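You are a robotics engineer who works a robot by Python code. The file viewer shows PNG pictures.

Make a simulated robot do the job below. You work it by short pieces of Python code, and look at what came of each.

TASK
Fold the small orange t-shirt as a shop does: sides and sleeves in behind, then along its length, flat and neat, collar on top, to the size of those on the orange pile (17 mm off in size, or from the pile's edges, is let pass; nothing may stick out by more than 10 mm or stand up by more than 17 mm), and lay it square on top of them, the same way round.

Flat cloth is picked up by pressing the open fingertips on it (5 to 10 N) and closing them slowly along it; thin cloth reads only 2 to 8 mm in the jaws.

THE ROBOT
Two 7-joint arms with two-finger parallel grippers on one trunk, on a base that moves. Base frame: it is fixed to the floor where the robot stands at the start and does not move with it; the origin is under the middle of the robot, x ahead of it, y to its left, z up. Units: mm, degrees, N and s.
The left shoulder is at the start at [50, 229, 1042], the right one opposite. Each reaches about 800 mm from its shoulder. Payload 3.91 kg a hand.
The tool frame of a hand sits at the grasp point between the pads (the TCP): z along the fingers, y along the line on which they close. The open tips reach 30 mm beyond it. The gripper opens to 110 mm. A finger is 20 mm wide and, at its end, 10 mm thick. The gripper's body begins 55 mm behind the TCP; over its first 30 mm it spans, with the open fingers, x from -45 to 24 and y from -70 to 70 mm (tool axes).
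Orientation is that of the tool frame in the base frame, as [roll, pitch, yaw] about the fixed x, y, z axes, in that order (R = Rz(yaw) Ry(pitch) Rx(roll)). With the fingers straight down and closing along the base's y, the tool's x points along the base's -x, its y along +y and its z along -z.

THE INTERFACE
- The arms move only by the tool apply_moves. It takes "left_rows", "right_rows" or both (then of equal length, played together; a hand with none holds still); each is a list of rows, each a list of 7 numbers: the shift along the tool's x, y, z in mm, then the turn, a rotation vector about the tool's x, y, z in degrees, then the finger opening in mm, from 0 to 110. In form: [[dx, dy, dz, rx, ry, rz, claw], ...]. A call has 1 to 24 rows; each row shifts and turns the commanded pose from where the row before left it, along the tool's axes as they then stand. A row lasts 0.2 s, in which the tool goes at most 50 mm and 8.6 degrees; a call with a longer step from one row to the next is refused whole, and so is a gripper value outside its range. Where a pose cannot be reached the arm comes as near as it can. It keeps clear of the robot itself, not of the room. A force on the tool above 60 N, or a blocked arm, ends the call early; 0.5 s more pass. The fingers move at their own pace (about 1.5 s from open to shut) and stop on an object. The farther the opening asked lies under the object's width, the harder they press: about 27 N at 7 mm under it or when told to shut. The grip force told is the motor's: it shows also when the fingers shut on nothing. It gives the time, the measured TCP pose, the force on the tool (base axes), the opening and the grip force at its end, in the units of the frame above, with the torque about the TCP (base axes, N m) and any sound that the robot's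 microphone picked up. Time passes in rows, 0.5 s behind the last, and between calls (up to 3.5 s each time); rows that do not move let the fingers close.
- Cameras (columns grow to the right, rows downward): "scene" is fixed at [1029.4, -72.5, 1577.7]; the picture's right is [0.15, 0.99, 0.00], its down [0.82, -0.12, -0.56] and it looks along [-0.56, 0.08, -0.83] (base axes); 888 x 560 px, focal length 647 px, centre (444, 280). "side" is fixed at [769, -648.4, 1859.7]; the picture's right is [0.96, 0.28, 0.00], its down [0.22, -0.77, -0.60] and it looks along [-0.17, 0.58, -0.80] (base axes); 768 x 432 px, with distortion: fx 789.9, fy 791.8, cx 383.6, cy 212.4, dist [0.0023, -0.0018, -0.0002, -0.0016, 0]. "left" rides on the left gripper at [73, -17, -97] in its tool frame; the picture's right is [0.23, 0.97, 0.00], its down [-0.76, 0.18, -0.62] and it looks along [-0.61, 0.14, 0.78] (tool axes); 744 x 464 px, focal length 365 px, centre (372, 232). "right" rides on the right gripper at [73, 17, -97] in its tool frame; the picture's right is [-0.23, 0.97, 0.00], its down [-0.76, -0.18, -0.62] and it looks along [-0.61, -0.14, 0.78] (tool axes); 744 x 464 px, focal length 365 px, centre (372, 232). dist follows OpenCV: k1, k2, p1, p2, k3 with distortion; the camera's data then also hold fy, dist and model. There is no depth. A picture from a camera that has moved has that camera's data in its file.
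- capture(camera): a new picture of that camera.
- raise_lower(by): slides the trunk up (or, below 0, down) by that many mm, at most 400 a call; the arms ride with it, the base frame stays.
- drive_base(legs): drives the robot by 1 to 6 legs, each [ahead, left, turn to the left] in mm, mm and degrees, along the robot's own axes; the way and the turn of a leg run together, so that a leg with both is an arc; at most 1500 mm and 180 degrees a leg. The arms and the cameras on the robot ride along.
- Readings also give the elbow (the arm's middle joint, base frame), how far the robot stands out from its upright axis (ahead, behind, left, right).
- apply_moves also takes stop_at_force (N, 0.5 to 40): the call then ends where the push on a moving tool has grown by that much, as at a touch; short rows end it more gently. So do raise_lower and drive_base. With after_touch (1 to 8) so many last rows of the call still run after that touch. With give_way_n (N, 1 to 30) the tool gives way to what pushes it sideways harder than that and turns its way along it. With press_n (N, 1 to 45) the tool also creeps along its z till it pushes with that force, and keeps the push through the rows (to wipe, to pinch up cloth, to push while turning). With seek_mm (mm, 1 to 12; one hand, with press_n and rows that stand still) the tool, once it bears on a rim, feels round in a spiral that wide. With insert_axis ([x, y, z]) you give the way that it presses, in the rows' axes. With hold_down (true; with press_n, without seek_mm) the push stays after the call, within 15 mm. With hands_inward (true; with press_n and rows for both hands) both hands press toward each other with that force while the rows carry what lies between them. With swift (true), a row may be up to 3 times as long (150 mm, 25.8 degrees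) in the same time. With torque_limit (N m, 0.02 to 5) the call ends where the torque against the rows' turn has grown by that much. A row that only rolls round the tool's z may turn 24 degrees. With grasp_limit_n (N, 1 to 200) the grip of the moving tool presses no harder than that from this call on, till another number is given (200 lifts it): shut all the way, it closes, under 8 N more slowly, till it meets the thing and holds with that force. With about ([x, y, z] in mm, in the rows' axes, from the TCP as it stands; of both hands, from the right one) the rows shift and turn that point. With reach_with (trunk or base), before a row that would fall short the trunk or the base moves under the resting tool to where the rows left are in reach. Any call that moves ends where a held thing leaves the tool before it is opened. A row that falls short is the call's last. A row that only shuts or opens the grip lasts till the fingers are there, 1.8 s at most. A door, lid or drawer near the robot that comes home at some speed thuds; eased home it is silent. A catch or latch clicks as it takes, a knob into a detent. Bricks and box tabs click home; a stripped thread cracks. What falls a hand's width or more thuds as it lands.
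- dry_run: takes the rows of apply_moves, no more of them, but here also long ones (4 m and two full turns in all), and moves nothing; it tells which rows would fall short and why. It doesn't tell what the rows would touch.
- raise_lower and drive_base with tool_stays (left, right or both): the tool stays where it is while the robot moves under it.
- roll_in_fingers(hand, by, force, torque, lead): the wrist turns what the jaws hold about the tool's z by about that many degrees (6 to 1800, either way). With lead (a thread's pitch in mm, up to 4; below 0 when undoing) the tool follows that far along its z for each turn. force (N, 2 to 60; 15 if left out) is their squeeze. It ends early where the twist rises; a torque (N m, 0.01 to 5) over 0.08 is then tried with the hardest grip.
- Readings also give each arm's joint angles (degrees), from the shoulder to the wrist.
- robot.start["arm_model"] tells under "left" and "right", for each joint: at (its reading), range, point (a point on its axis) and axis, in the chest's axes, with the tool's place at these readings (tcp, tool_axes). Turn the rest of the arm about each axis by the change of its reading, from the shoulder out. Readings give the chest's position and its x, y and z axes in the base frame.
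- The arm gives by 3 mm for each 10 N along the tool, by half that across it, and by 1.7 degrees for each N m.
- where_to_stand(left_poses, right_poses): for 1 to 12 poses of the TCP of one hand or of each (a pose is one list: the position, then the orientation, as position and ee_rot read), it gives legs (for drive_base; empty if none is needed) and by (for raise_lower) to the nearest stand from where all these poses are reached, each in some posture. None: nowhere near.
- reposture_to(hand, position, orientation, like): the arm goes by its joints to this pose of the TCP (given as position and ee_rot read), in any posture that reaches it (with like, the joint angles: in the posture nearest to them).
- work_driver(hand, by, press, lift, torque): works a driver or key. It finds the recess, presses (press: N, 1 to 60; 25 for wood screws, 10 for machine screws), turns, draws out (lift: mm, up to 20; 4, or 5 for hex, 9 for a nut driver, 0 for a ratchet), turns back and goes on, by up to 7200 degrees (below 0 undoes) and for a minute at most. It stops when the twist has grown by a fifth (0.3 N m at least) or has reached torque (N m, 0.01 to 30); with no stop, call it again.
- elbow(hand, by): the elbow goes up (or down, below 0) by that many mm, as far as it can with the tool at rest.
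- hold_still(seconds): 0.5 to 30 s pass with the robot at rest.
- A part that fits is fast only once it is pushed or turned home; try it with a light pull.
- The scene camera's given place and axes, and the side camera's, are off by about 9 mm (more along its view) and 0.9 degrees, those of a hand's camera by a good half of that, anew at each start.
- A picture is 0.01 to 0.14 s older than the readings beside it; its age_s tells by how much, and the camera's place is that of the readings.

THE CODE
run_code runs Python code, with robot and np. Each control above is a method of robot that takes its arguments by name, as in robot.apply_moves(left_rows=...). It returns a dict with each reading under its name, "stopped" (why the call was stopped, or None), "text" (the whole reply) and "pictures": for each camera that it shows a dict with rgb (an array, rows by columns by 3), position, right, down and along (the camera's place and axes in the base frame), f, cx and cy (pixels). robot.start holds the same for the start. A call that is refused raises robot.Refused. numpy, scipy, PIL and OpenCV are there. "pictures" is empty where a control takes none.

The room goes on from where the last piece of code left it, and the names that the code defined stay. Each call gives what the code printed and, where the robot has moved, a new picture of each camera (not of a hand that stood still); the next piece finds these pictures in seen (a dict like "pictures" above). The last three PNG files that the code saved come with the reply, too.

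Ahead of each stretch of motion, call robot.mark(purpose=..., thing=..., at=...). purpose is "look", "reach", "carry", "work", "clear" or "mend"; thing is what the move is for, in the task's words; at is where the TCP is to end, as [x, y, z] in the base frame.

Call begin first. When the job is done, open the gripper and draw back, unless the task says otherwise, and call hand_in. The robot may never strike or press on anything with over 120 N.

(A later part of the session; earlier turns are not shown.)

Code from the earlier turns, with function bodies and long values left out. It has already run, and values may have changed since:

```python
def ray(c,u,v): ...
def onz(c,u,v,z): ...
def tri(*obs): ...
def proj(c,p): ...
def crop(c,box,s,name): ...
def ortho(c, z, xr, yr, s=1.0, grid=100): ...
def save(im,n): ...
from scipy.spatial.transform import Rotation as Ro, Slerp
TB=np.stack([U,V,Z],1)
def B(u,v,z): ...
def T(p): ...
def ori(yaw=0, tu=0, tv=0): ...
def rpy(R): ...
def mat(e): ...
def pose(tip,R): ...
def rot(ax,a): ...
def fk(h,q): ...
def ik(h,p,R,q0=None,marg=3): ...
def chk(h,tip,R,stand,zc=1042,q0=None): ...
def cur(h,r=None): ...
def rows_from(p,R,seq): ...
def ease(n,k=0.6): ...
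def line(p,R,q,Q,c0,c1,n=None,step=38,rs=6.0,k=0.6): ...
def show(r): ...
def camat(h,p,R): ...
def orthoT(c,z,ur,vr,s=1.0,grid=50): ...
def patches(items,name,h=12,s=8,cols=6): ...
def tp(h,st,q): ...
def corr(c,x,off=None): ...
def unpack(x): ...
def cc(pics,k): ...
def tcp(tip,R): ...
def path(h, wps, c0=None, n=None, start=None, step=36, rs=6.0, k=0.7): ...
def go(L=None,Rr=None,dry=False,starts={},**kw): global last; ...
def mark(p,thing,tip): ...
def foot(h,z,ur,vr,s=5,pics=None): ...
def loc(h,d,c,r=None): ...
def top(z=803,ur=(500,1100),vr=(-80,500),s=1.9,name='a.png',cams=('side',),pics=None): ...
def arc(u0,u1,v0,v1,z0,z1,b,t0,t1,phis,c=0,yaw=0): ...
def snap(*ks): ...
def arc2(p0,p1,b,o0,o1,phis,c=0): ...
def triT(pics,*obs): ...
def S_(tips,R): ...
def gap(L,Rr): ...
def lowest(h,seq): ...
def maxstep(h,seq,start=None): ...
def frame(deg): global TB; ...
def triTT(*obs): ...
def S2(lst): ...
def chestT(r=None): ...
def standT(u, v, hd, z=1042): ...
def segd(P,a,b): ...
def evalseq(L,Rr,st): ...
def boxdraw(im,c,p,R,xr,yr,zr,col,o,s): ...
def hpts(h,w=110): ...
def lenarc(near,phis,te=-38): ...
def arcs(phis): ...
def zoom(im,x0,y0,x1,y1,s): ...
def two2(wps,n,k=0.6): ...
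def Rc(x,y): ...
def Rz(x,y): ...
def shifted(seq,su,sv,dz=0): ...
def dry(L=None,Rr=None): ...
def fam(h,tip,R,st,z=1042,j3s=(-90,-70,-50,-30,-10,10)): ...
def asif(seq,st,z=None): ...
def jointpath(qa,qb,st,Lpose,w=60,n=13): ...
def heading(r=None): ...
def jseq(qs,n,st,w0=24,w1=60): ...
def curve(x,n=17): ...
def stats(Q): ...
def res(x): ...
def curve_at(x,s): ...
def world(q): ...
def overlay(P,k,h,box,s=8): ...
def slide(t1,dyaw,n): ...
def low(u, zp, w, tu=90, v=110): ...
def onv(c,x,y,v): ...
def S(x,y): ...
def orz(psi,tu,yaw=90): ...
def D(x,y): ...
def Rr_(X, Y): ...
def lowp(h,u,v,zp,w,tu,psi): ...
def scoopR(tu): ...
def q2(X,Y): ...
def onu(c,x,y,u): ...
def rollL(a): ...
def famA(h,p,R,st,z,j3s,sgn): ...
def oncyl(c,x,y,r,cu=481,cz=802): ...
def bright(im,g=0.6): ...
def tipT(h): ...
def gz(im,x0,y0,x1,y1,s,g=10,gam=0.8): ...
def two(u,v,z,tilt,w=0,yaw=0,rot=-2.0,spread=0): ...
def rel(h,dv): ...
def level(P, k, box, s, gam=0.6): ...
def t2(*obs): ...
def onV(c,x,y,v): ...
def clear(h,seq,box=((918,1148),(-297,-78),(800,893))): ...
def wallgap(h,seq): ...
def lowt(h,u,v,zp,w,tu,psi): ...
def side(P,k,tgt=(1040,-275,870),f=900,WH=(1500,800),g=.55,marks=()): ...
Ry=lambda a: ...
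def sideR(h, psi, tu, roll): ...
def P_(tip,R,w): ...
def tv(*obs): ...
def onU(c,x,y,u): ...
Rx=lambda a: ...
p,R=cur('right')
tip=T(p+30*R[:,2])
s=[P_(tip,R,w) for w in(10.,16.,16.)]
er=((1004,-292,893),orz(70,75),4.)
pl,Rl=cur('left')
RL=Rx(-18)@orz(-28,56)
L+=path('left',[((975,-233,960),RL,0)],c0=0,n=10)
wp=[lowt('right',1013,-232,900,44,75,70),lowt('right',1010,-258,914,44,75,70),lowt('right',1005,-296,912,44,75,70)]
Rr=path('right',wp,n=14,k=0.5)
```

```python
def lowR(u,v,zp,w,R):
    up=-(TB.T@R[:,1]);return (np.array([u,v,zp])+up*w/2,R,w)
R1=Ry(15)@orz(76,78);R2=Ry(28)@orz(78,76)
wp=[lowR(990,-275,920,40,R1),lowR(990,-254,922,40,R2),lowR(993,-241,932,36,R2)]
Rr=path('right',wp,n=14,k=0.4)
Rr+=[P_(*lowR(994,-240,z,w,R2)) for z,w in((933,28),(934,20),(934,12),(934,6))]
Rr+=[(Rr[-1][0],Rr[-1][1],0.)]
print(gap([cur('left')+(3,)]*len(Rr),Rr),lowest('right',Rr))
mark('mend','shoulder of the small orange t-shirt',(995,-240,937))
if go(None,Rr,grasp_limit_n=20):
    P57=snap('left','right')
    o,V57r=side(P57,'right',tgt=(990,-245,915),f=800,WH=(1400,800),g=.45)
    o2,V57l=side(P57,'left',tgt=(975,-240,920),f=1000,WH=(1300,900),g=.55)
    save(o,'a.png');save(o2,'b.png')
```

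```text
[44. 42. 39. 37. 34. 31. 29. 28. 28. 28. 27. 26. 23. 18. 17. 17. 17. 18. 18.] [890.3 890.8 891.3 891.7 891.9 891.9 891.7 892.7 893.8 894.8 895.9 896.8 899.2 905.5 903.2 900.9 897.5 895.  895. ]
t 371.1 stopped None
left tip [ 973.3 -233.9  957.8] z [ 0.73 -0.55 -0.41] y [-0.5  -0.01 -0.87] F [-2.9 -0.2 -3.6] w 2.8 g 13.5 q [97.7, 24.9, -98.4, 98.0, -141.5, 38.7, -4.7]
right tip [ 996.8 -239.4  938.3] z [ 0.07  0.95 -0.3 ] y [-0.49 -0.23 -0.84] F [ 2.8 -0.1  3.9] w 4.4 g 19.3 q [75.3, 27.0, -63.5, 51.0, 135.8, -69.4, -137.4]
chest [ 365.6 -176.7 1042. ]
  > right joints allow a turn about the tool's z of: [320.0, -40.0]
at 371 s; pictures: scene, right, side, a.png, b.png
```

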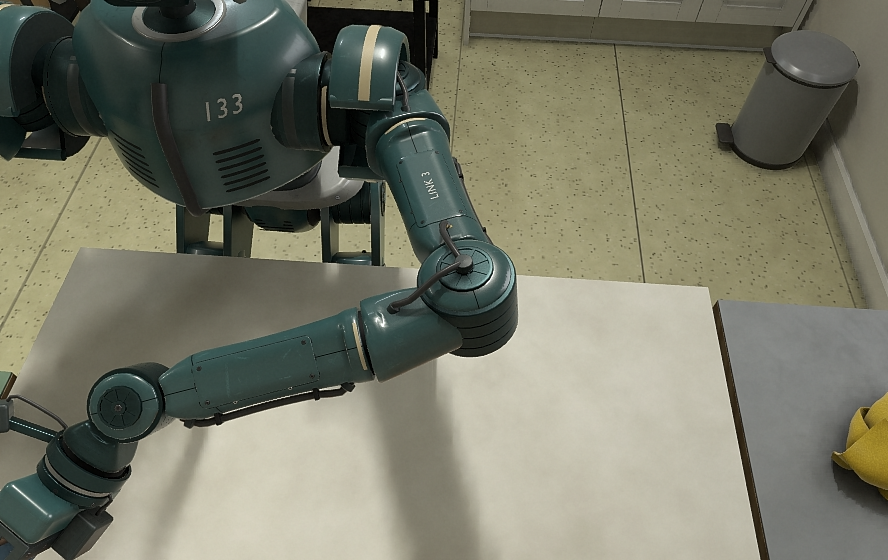

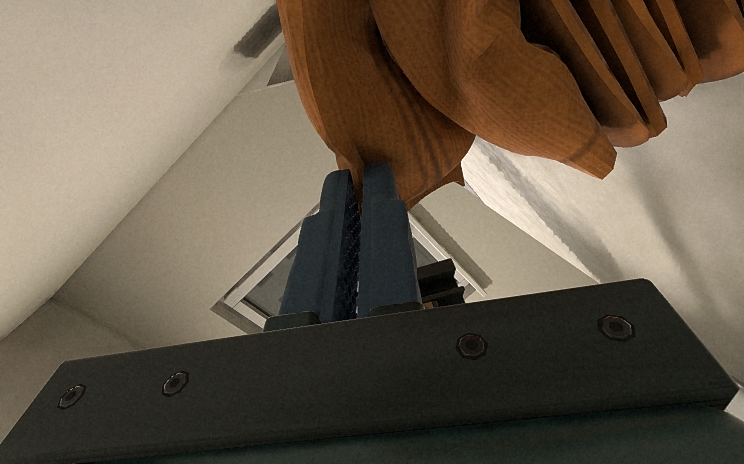

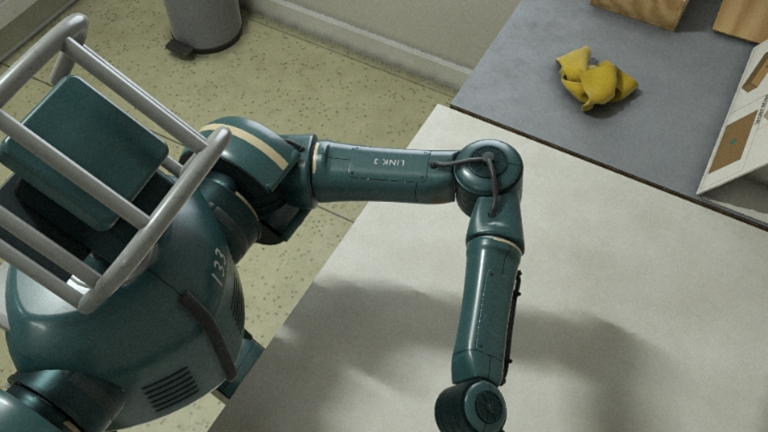

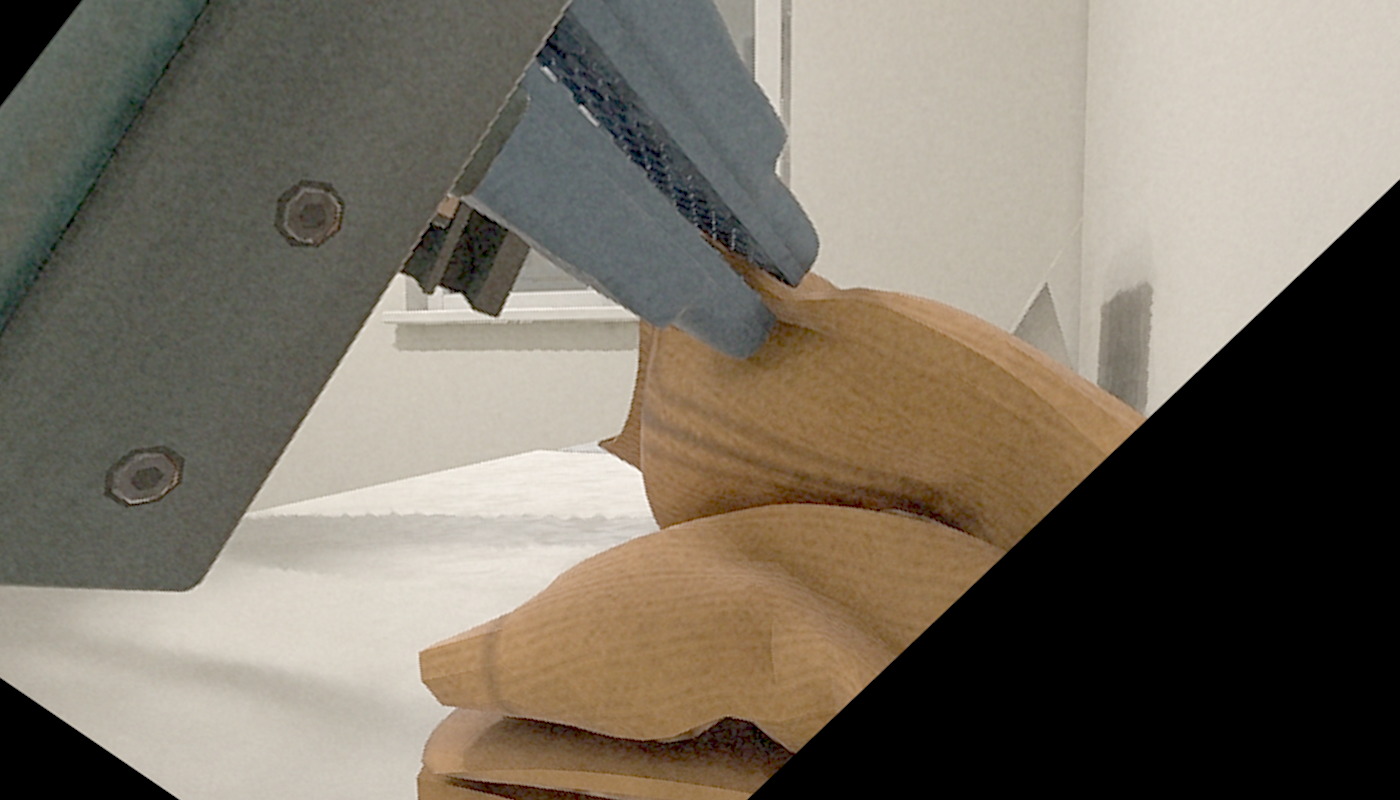

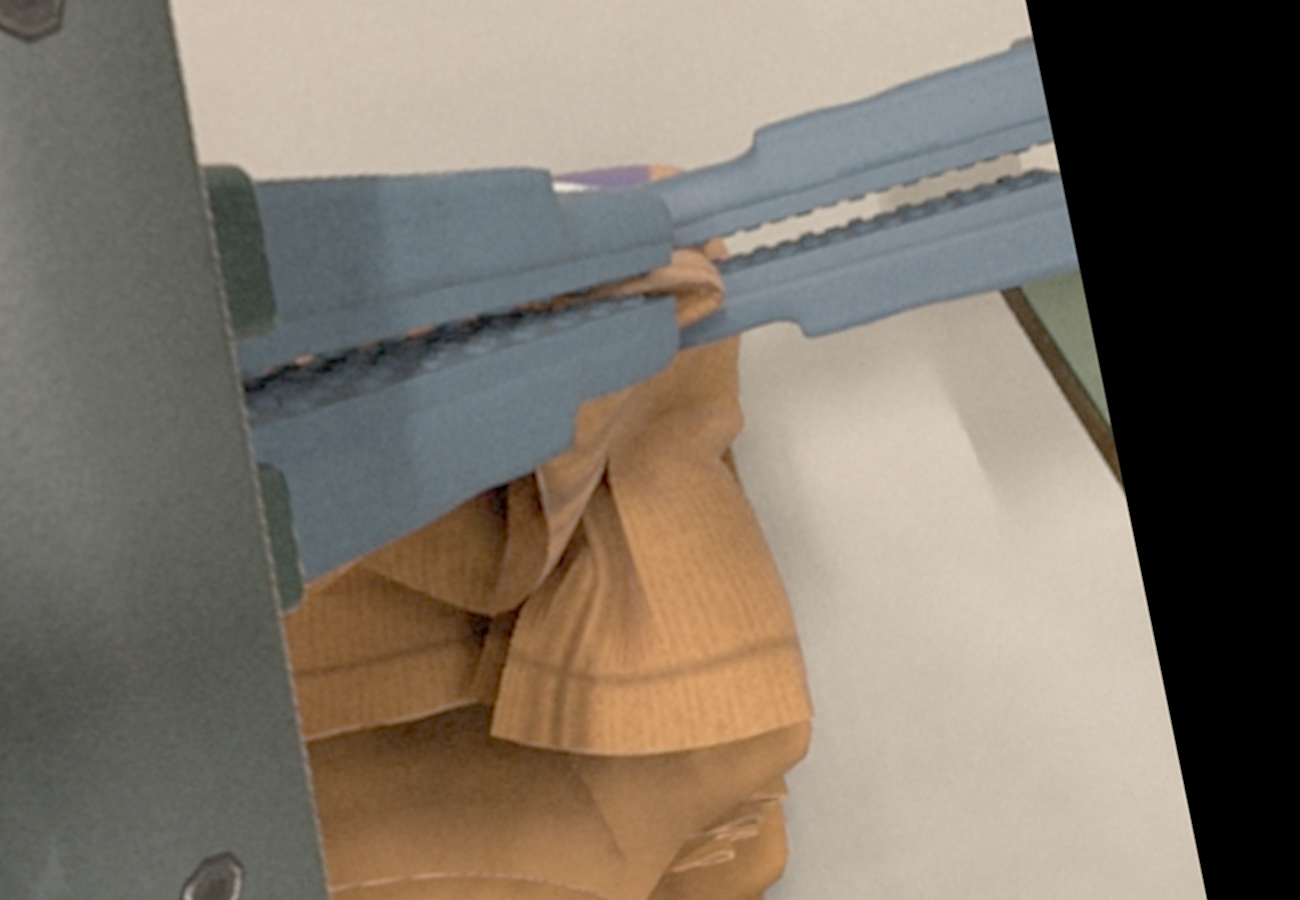

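```python
p,R=cur('left');tip=T(p+30*R[:,2]);zz=TB.T@R[:,2]
s=[P_(tip,R,w) for w in(10.,16.,16.)]
el=lowt('left',984,-66,884,44,75,-78)
sl=Slerp([0,1],Ro.from_matrix([R,el[1]]))
L=s+path('left',[(tip-zz*42+[0,0,2],sl(0.08).as_matrix(),20),((935,-120,965),sl(0.5).as_matrix(),34),((970,-58,925),sl(0.9).as_matrix(),44),el],c0=16,n=21,start=s[-1][:2],k=0.5)
print(gap(L,[cur('right')+(4,)]*len(L)),clear('left',L),lowest('left',L))
mark('mend','shoulder of the small orange t-shirt',el[0])
if go(L,None):
    P58=snap('left','right')
    o2,V58l=side(P58,'left',tgt=(990,-90,875),f=800,WH=(1400,800),g=.55,marks=[(u,-88,878) for u in range(940,1141,20)]+[(u,-90,863) for u in range(940,1141,20)])
    save(o2,'b.png')
```

```text
[ 18.  18.  18.  28.  40.  53.  61.  67.  75.  84.  95. 105. 116. 126. 136. 145. 153. 160. 166. 168. 169. 165. 160. 155.] [45. 45. 45. 51. 57. 62. 64. 63. 61. 59. 56. 53. 49. 45. 40. 35. 30. 25. 24. 24. 25. 21. 15. 10.] [927.3 927.3 927.3 932.1 937.9 942.9 944.4 942.8 940.7 938.1 935.  931.5 927.7 923.9 919.4 914.  907.8 901.2 894.4 887.8 881.5 874.7 867.7 861.6]
t 378.0 stopped None
left tip [987.1 -70.7 907.5] z [ 0.2  -0.94 -0.26] y [-0.05  0.25 -0.97] F [-1.3 -0.5  0. ] w 43.7 g 0.0 q [105.2, 31.8, -139.2, 64.0, -146.3, -56.8, -24.9]
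right tip [ 995.6 -239.2  936.1] z [ 0.07  0.95 -0.31] y [-0.5  -0.23 -0.83] F [ 0.1 -0.3  0.3] w 3.9 g 15.5 q [75.2, 27.1, -63.6, 51.2, 135.6, -69.5, -137.1]
chest [ 365.6 -176.7 1041.7]
  > left joints allow a turn about the tool's z of: [150.0, -200.0]
at 378 s; pictures: scene, left, side, b.png
```

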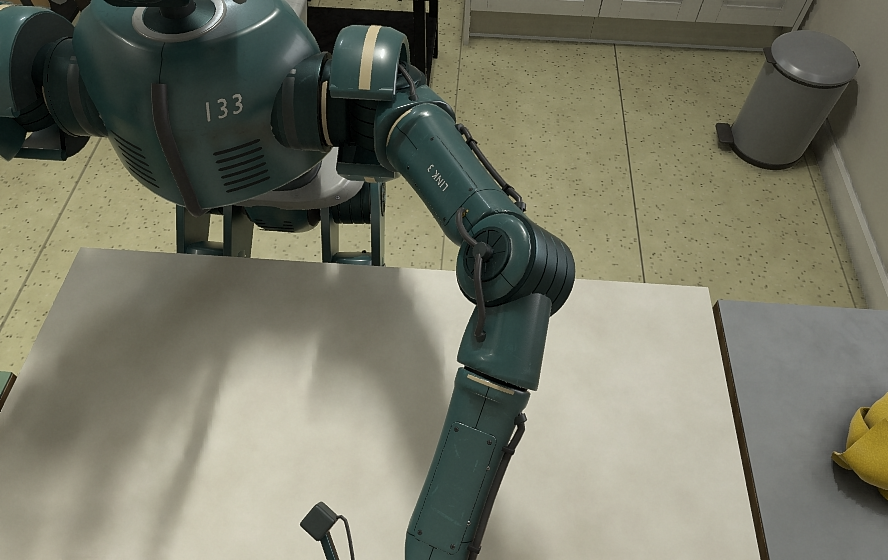

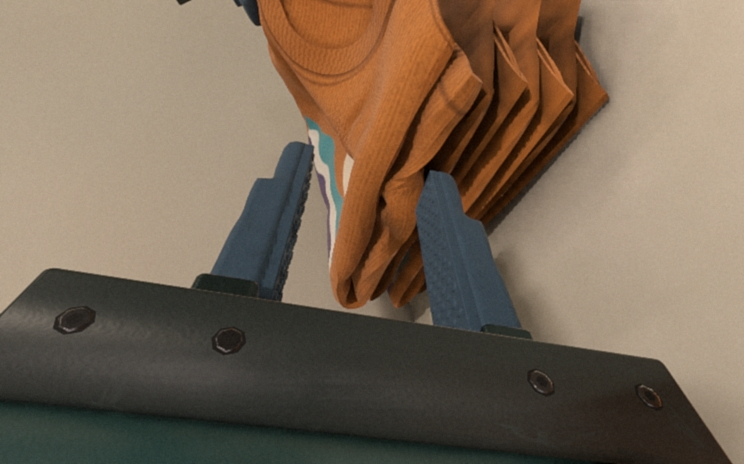

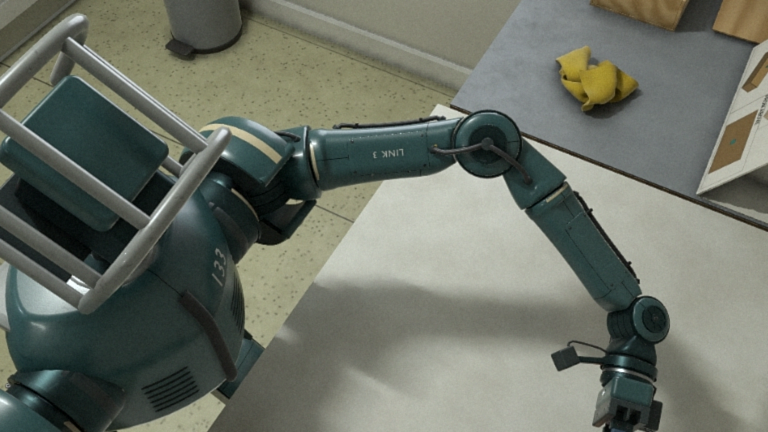

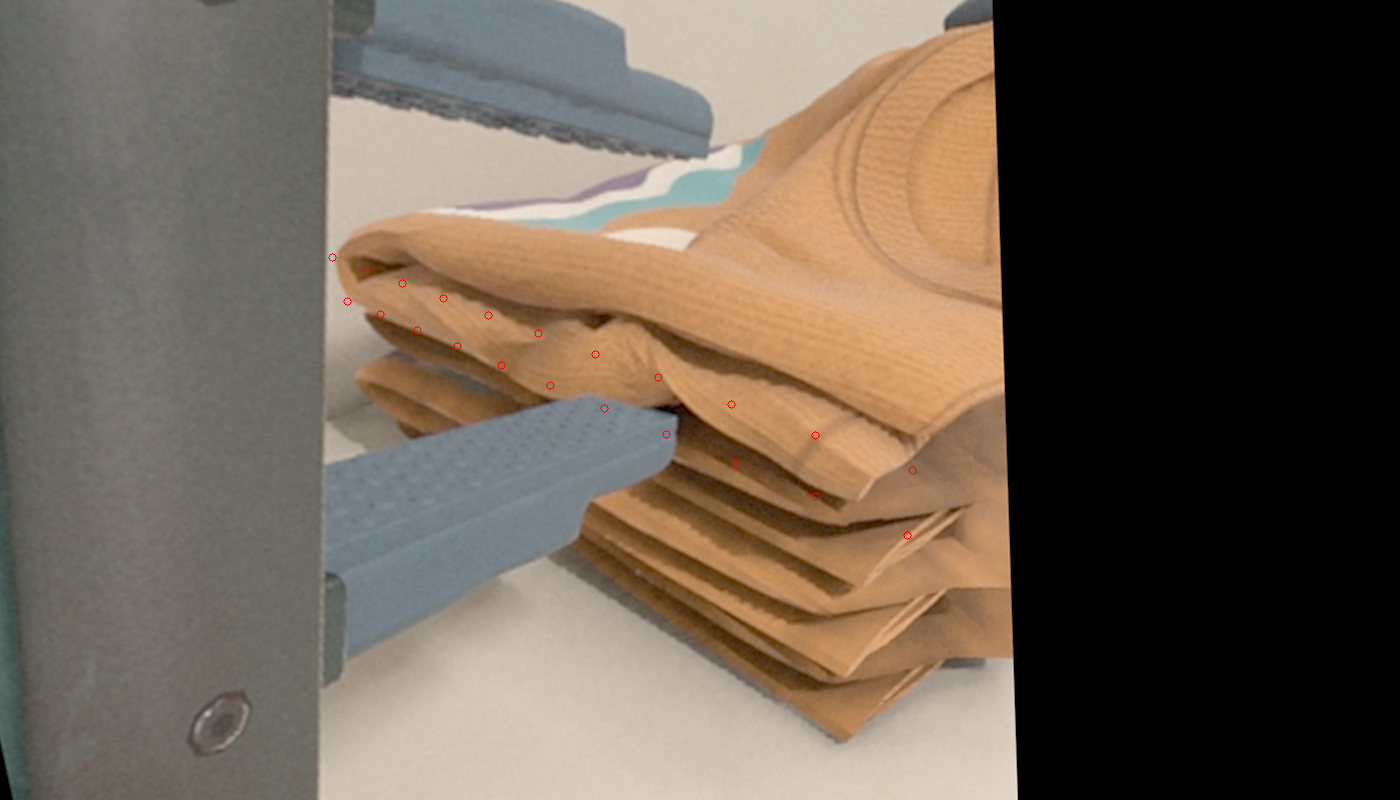

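```python
onZ=lambda c,x,y,z:T(onz(c,x,y,z)).round(1)
print(T(V58l['position']))
for q in[(944,-85.4,872.8),(943.5,-86,826.1),(942.1,-87.9,805.4),(944.6,-90.3,847),(939.7,-90.6,881.7)]: print(q,proj(V58l,B(*q)).round())
for z in(874,878,882,886): print(z,[onZ(V58l,x,y,z) for x,y in((915,440),(800,390),(740,365),(660,325))])
p,R=cur('left');print(T(p+R@[10,22,30]),T(p+R@[-10,22,30]),proj(V58l,[p+R@[10,22,30],p+R@[-10,22,30]]))
```

```text
[892.34  27.67 952.17]
(944, -85.4, 872.8) [[882. 494.]]
(943.5, -86, 826.1) [[862. 685.]]
(942.1, -87.9, 805.4) [[863. 753.]]
(944.6, -90.3, 847) [[878. 592.]]
(939.7, -90.6, 881.7) [[923. 447.]]
874 [array([ 947.4, -105.1,  874. ]), array([ 977.3, -109.5,  874. ]), array([ 995.7, -111.8,  874. ]), array([1027.8, -118.8,  874. ])]
878 [array([944.6, -98.3, 878. ]), array([ 973. , -102.5,  878. ]), array([ 990.4, -104.7,  878. ]), array([1020.9, -111.3,  878. ])]
882 [array([941.8, -91.5, 882. ]), array([968.6, -95.5, 882. ]), array([985.2, -97.5, 882. ]), array([1013.9, -103.8,  882. ])]
886 [array([939. , -84.8, 886. ]), array([964.3, -88.5, 886. ]), array([979.9, -90.4, 886. ]), array([1007. ,  -96.3,  886. ])]
[976.21 -67.22 886.19] [995.76 -63.   886.26] [[677.94 410.5 ]
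 [585.11 387.55]]
at 378 s; pictures: none, as the robot has not moved
```

```python
wp=[lowt('left',982,-84,880.5,44,75,-78),lowt('left',982,-100,880,44,75,-78),lowt('left',982,-114,882,44,75,-78),lowt('left',985,-117,912,40,77,-78)]
L=path('left',wp,n=17,k=0.4)
print(gap(L,[cur('right')+(4,)]*len(L)))
mark('mend','shoulder of the small orange t-shirt',wp[-1][0])
if go(L,None,stop_at_force=8):
    P59=snap('left','right')
    o2,V59l=side(P59,'left',tgt=(985,-110,895),f=800,WH=(1400,800),g=.55)
    save(o2,'b.png')
```

```text
[152. 149. 145. 141. 137. 132. 126. 121. 114. 108. 107. 106. 106. 105. 105. 105. 106.]
t 382.1 stopped None
left tip [ 985.1 -121.4  931.4] z [ 0.2  -0.95 -0.23] y [-0.04  0.22 -0.97] F [-1.8 -0.7  0. ] w 40.7 g 0.2 q [106.6, 28.7, -136.0, 67.4, -144.2, -51.2, -24.4]
right tip [ 995.6 -239.2  936.1] z [ 0.07  0.95 -0.31] y [-0.5  -0.23 -0.83] F [ 0.  -0.6  0.4] w 3.9 g 15.5 q [75.2, 27.1, -63.6, 51.2, 135.6, -69.5, -137.1]
chest [ 365.6 -176.7 1041.7]
  > left joints allow a turn about the tool's z of: [150.0, -200.0]
at 382 s; pictures: scene, left, side, b.png
```

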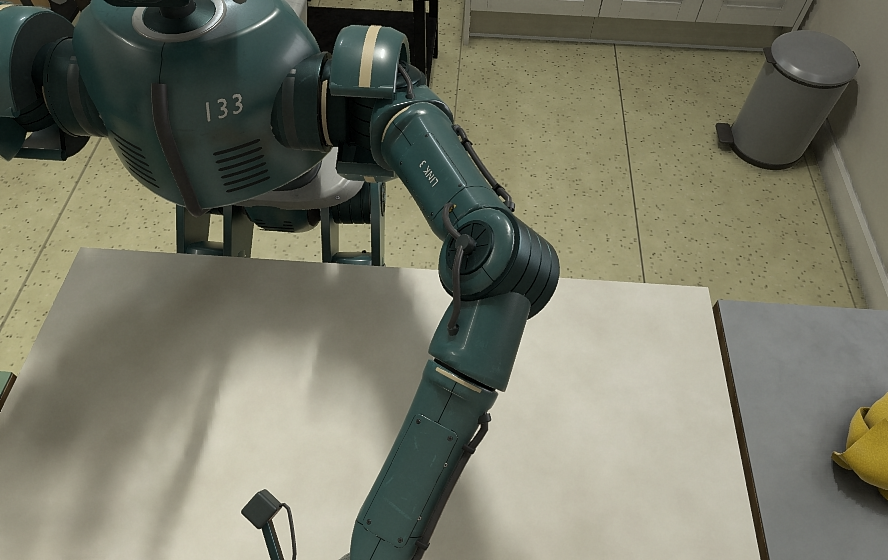

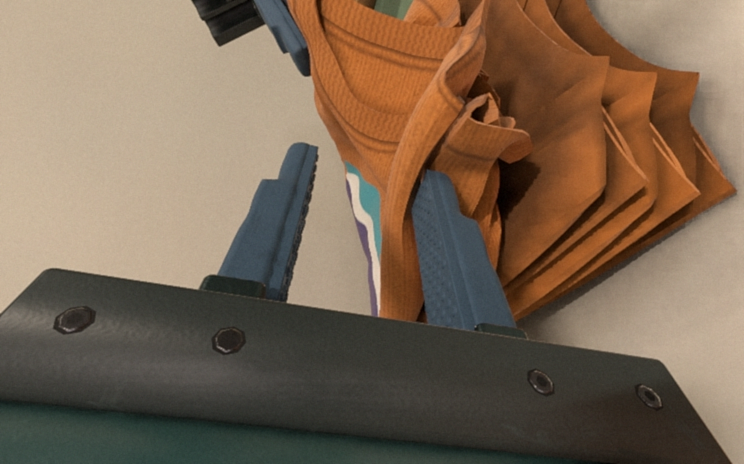

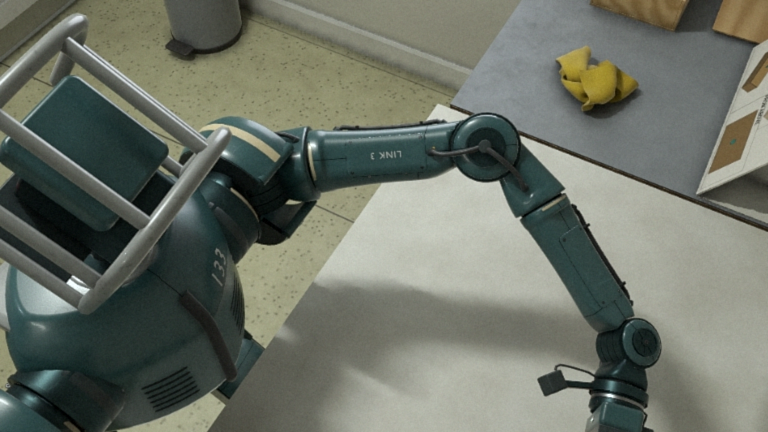

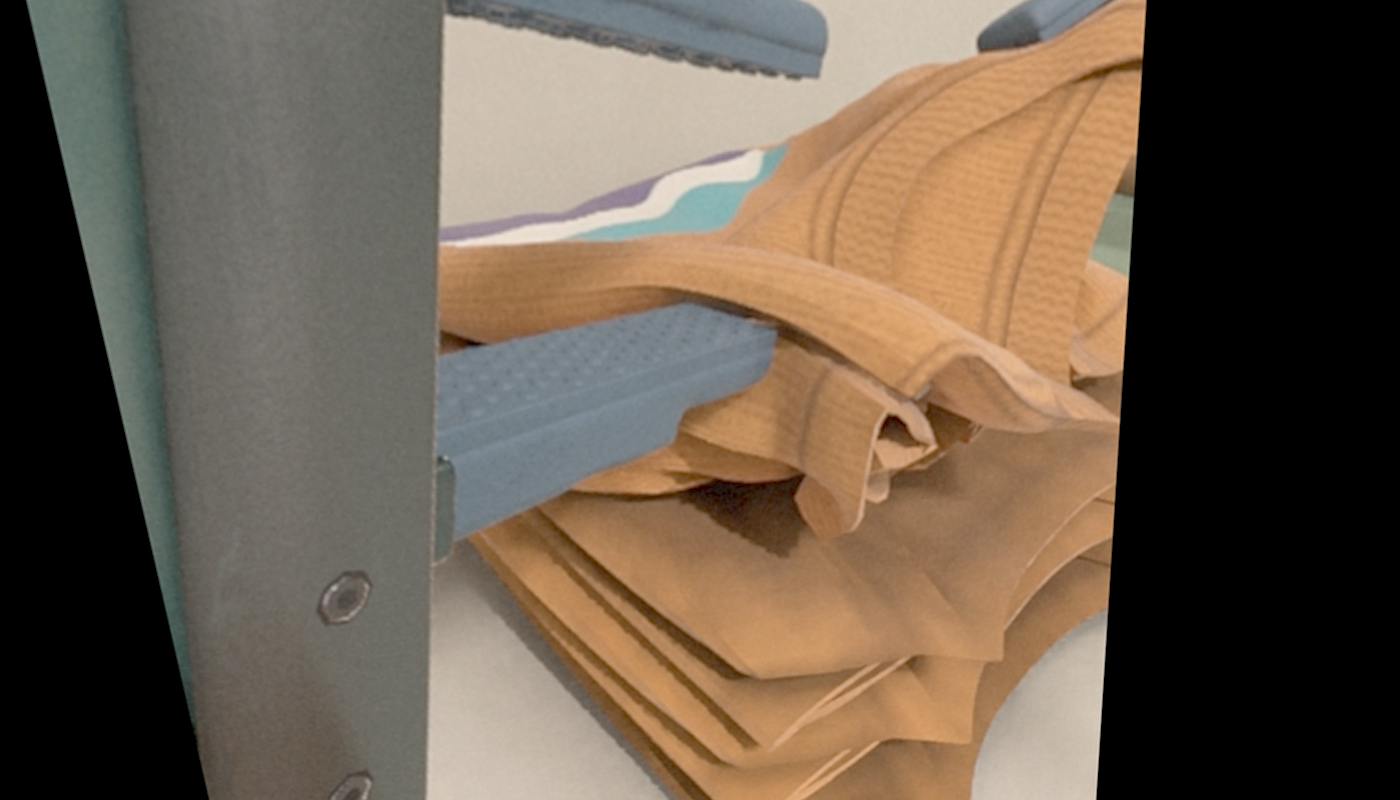

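```python
wp=[lowt('left',980,-95,902,40,77,-76),lowt('left',958,-76,890,40,75,-68)]
L=path('left',wp,n=9,k=0.5)
mark('mend','shoulder of the small orange t-shirt',wp[-1][0])
if go(L,None):
    P60=snap('left','right')
    o2,V60l=side(P60,'left',tgt=(970,-110,885),f=800,WH=(1400,800),g=.55,marks=[(u,-90,882) for u in range(940,1141,20)])
    save(o2,'b.png')
```

```text
t 384.2 stopped None
left tip [960.2 -80.9 909.9] z [ 0.36 -0.9  -0.26] y [-0.1   0.24 -0.96] F [-1.3 -0.3  0. ] w 40.7 g 0.1 q [110.3, 40.6, -136.7, 85.5, -141.9, -35.5, -31.3]
right tip [ 995.4 -239.3  936.2] z [ 0.07  0.95 -0.31] y [-0.5  -0.23 -0.83] F [ 0.5 -0.4 -0.1] w 3.9 g 15.4 q [75.2, 27.1, -63.6, 51.2, 135.6, -69.5, -137.1]
chest [ 365.4 -176.7 1041.7]
  > left joints allow a turn about the tool's z of: [150.0, -210.0]
at 384 s; pictures: scene, left, side, b.png
```

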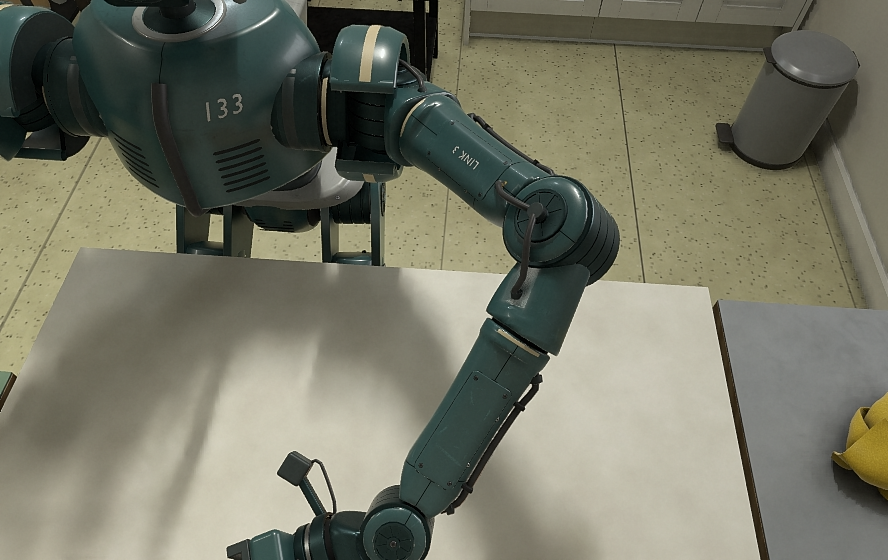

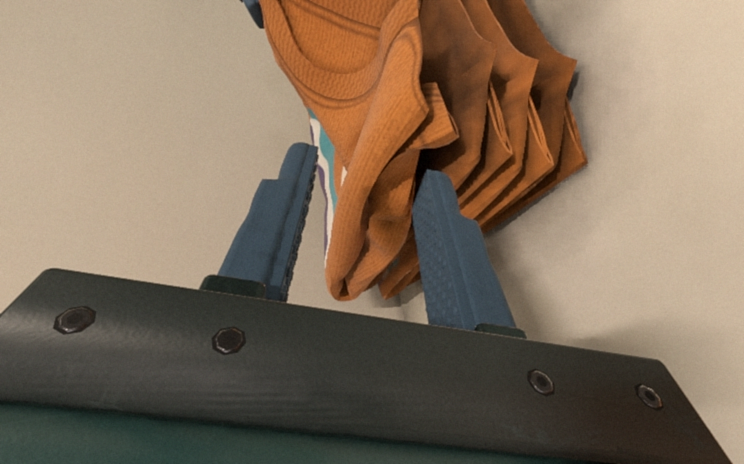

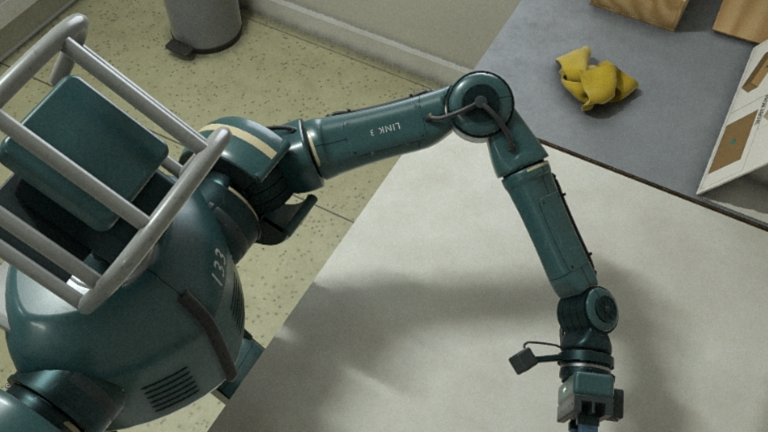

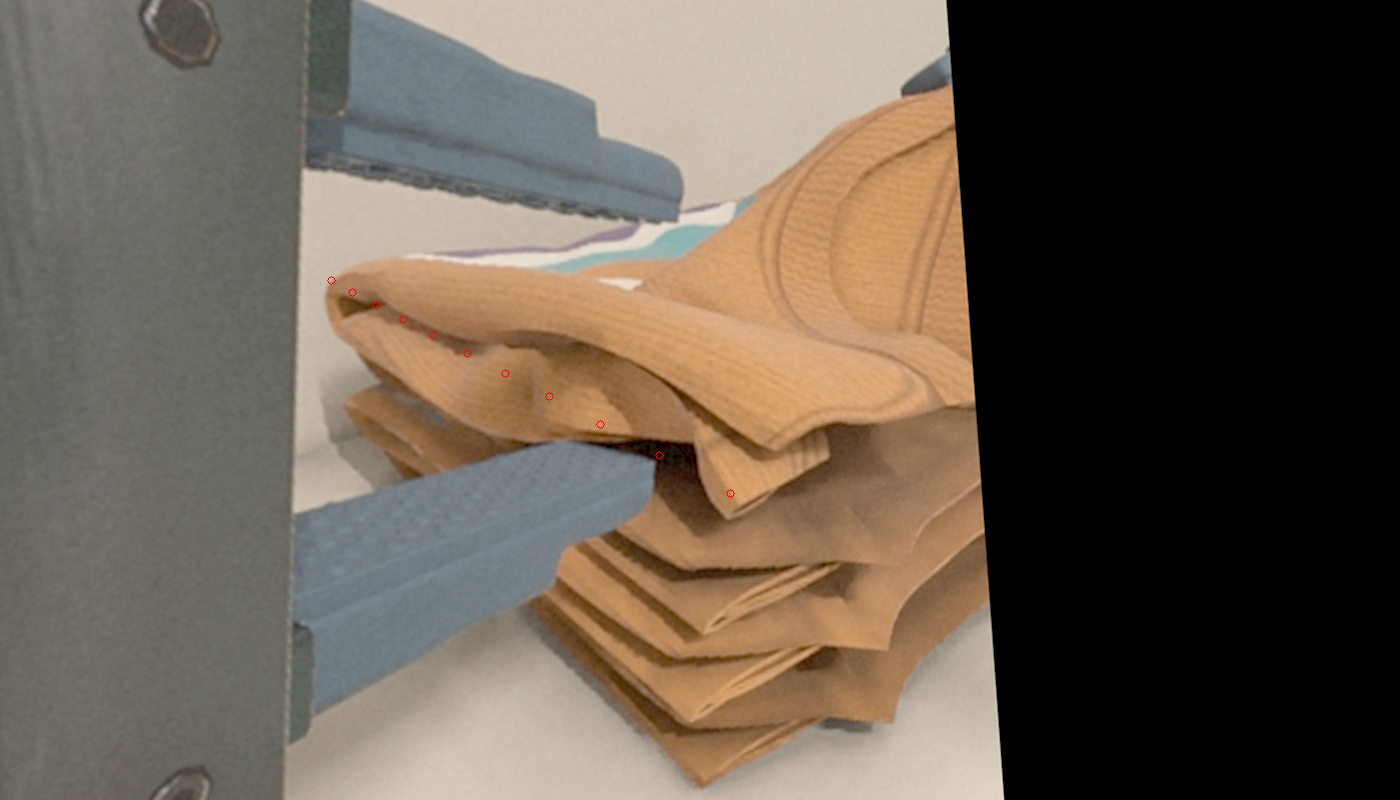

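```python
print(T(V60l['position']))
for q,o in[((944.6,-90.3,847),(706,632)),((943.5,-86,826.1),(695,722)),((942.1,-87.9,805.4),(702,787))]: print(proj(V60l,B(*q)).round(),o)
for u in(938,942,946): print(u,[onU(V60l,x+16,y+10,u) for x,y in((772,447),(730,517),(828,458))])
for v in(-96,-102,-108): print(v,[onV(V60l,x+16,y+10,v) for x,y in((730,420),(680,388),(620,355),(550,335))])
print([onU(V60l,x+16,y+10,u) for x,y,u in((815,418,935),(870,425,930),(940,405,927))])
```

```text
[850.22  -0.52 955.55]
[[713. 634.]] (706, 632)
[[701. 726.]] (695, 722)
[[711. 796.]] (702, 787)
938 [array([ 938. , -103.2,  885.5]), array([938. , -92.3, 874.8]), array([ 938. , -121.1,  876.7])]
942 [array([ 942. , -107.9,  882.3]), array([942. , -96.5, 871.1]), array([ 942. , -126.6,  873.1])]
946 [array([ 946. , -112.6,  879.1]), array([ 946. , -100.7,  867.4]), array([ 946. , -132.1,  869.5])]
-96 [array([942.2, -96. , 892. ]), array([955.8, -96. , 894.1]), array([974.5, -96. , 895.6]), array([1000.8,  -96. ,  893.1])]
-102 [array([ 948., -102.,  888.]), array([ 962.5, -102. ,  890.2]), array([ 982.3, -102. ,  891.9]), array([1010.3, -102. ,  889.2])]
-108 [array([ 953.7, -108. ,  884.1]), array([ 969.1, -108. ,  886.3]), array([ 990.1, -108. ,  888.1]), array([1019.8, -108. ,  885.3])]
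[array([ 935. , -111.8,  889.9]), array([ 930. , -123. ,  886.5]), array([ 927. , -143.8,  885.4])]
at 384 s; pictures: none, as the robot has not moved
```

```python
f=lambda u,v,z,w=40:lowt('left',u,v,z,w,80,-80)
wp=[lowt('left',925,-84,884,40,78,-74),f(917,-118,877),f(929,-123,878),f(937,-123,888),f(954,-123,898),f(972,-122,908)]
L=path('left',wp,n=24,k=0.3)
print(gap(L,[cur('right')+(4,)]*len(L)),lowest('left',L))
mark('mend','shoulder of the small orange t-shirt',wp[-1][0])
if go(L,None):
    P61=snap('left','right')
    o2,V61l=side(P61,'left',tgt=(970,-115,900),f=800,WH=(1400,800),g=.55)
    save(o2,'b.png')
```

```text
[150. 151. 153. 154. 155. 155. 155. 153. 149. 143. 137. 131. 126. 121. 117. 115. 113. 111. 110. 108. 107. 106. 106. 106.] [865.1 863.8 862.3 860.8 859.1 857.4 855.6 853.7 851.6 849.3 847.1 845.4 844.5 844.9 846.  851.7 856.8 860.2 863.1 865.9 868.6 871.1 873.4 875.5]
t 389.5 stopped None
left tip [ 972.3 -125.5  927.4] z [ 0.17 -0.97 -0.17] y [-0.03  0.17 -0.98] F [-1.9 -0.4  0.2] w 40.7 g 0.1 q [104.1, 30.4, -133.2, 68.9, -144.3, -52.5, -27.2]
right tip [ 995.6 -239.2  936.1] z [ 0.07  0.95 -0.31] y [-0.5  -0.23 -0.83] F [ 0.4 -0.1  0.1] w 3.9 g 15.2 q [75.2, 27.1, -63.6, 51.2, 135.6, -69.5, -137.1]
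chest [ 365.6 -176.7 1041.7]
  > left joints allow a turn about the tool's z of: [150.0, -200.0]
at 390 s; pictures: scene, left, side, b.png
```

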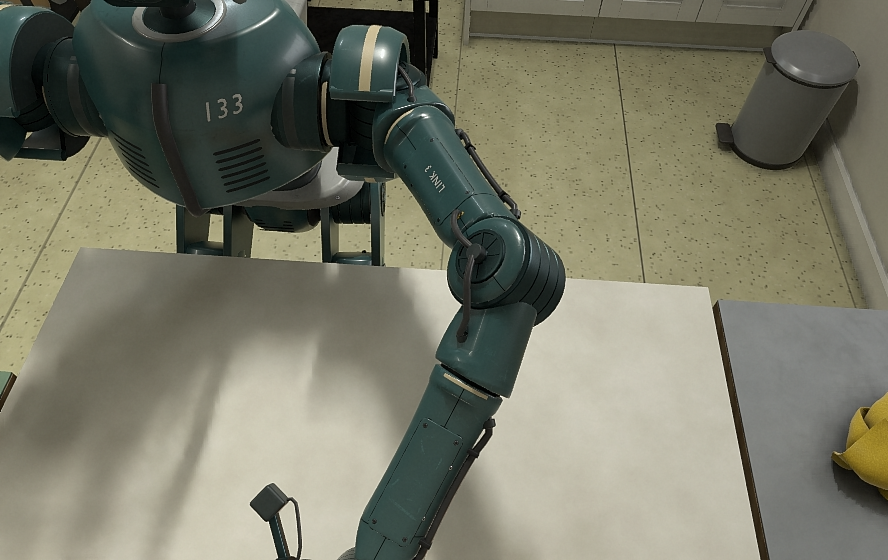

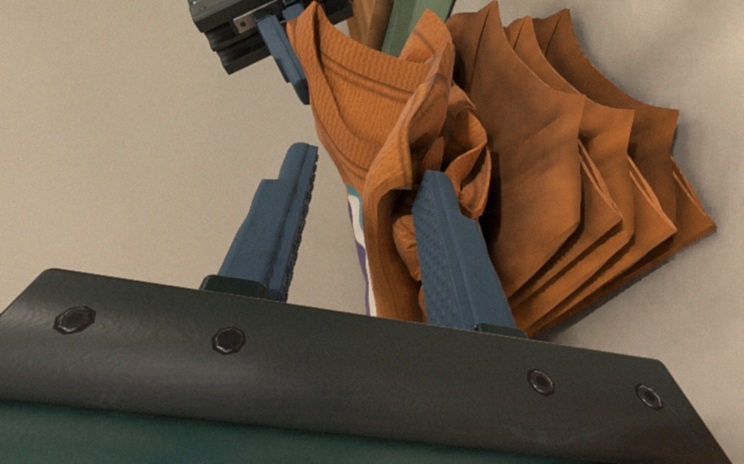

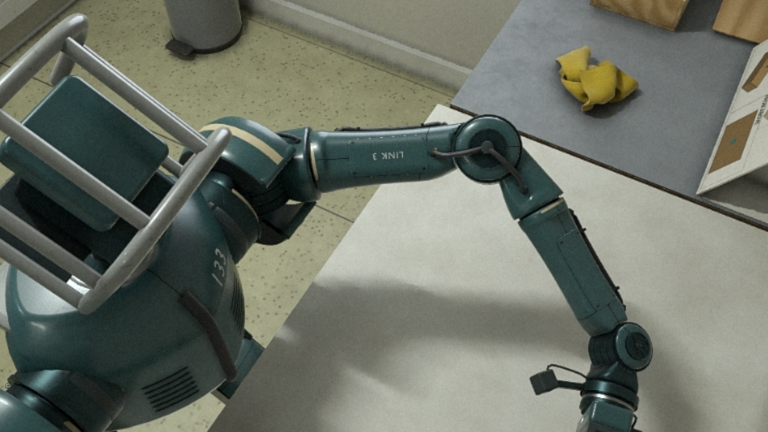

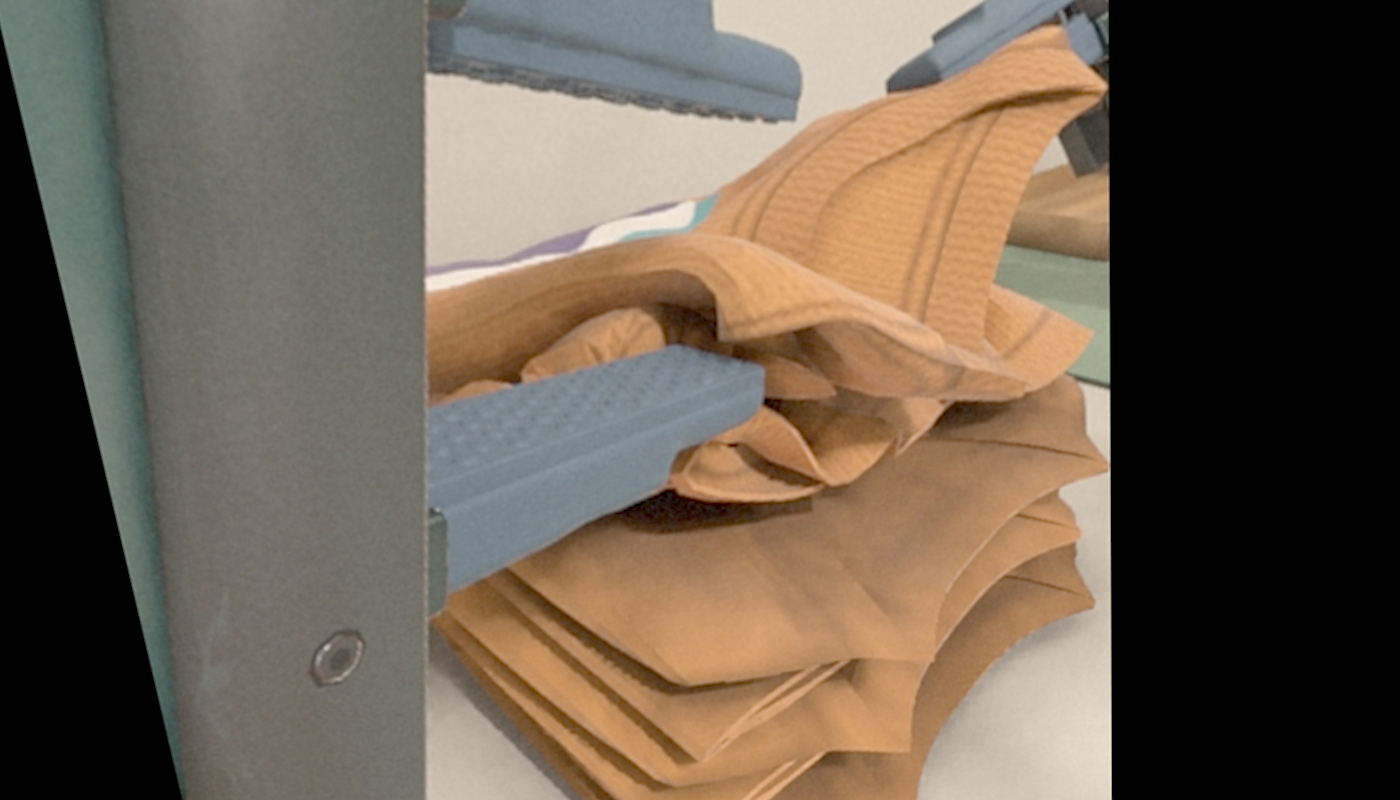

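```python
L=path('left',[f(969,-135,907)],n=4,k=0.4)
L+=[P_(*f(969,-136,z,w)) for z,w in((908,32),(909,24),(910,16),(910,10),(910,6))]
L+=[(L[-1][0],L[-1][1],0.)]
print(gap(L,[cur('right')+(4,)]*len(L)))
mark('mend','shoulder of the small orange t-shirt',(969,-136,913))
if go(L,None,grasp_limit_n=20):
    P62=snap('left','right')
    o2,V62l=side(P62,'left',tgt=(970,-125,900),f=800,WH=(1400,800),g=.55)
    save(o2,'b.png')
```

```text
[103. 100.  96.  93.  94.  95.  98. 100. 101. 102.]
t 392.6 stopped None
left tip [ 969.2 -136.2  912.9] z [ 0.17 -0.97 -0.17] y [-0.04  0.17 -0.98] F [-1.4 -0.5  0.2] w 3.0 g 16.5 q [102.3, 29.6, -132.4, 69.4, -143.7, -51.0, -28.6]
right tip [ 995.6 -239.2  936.1] z [ 0.07  0.95 -0.31] y [-0.5  -0.23 -0.83] F [ 0.3 -0.2  0.3] w 3.9 g 15.7 q [75.2, 27.1, -63.6, 51.2, 135.6, -69.5, -137.1]
chest [ 365.6 -176.7 1041.7]
  > left joints allow a turn about the tool's z of: [150.0, -200.0]
at 393 s; pictures: scene, left, side, b.png
```

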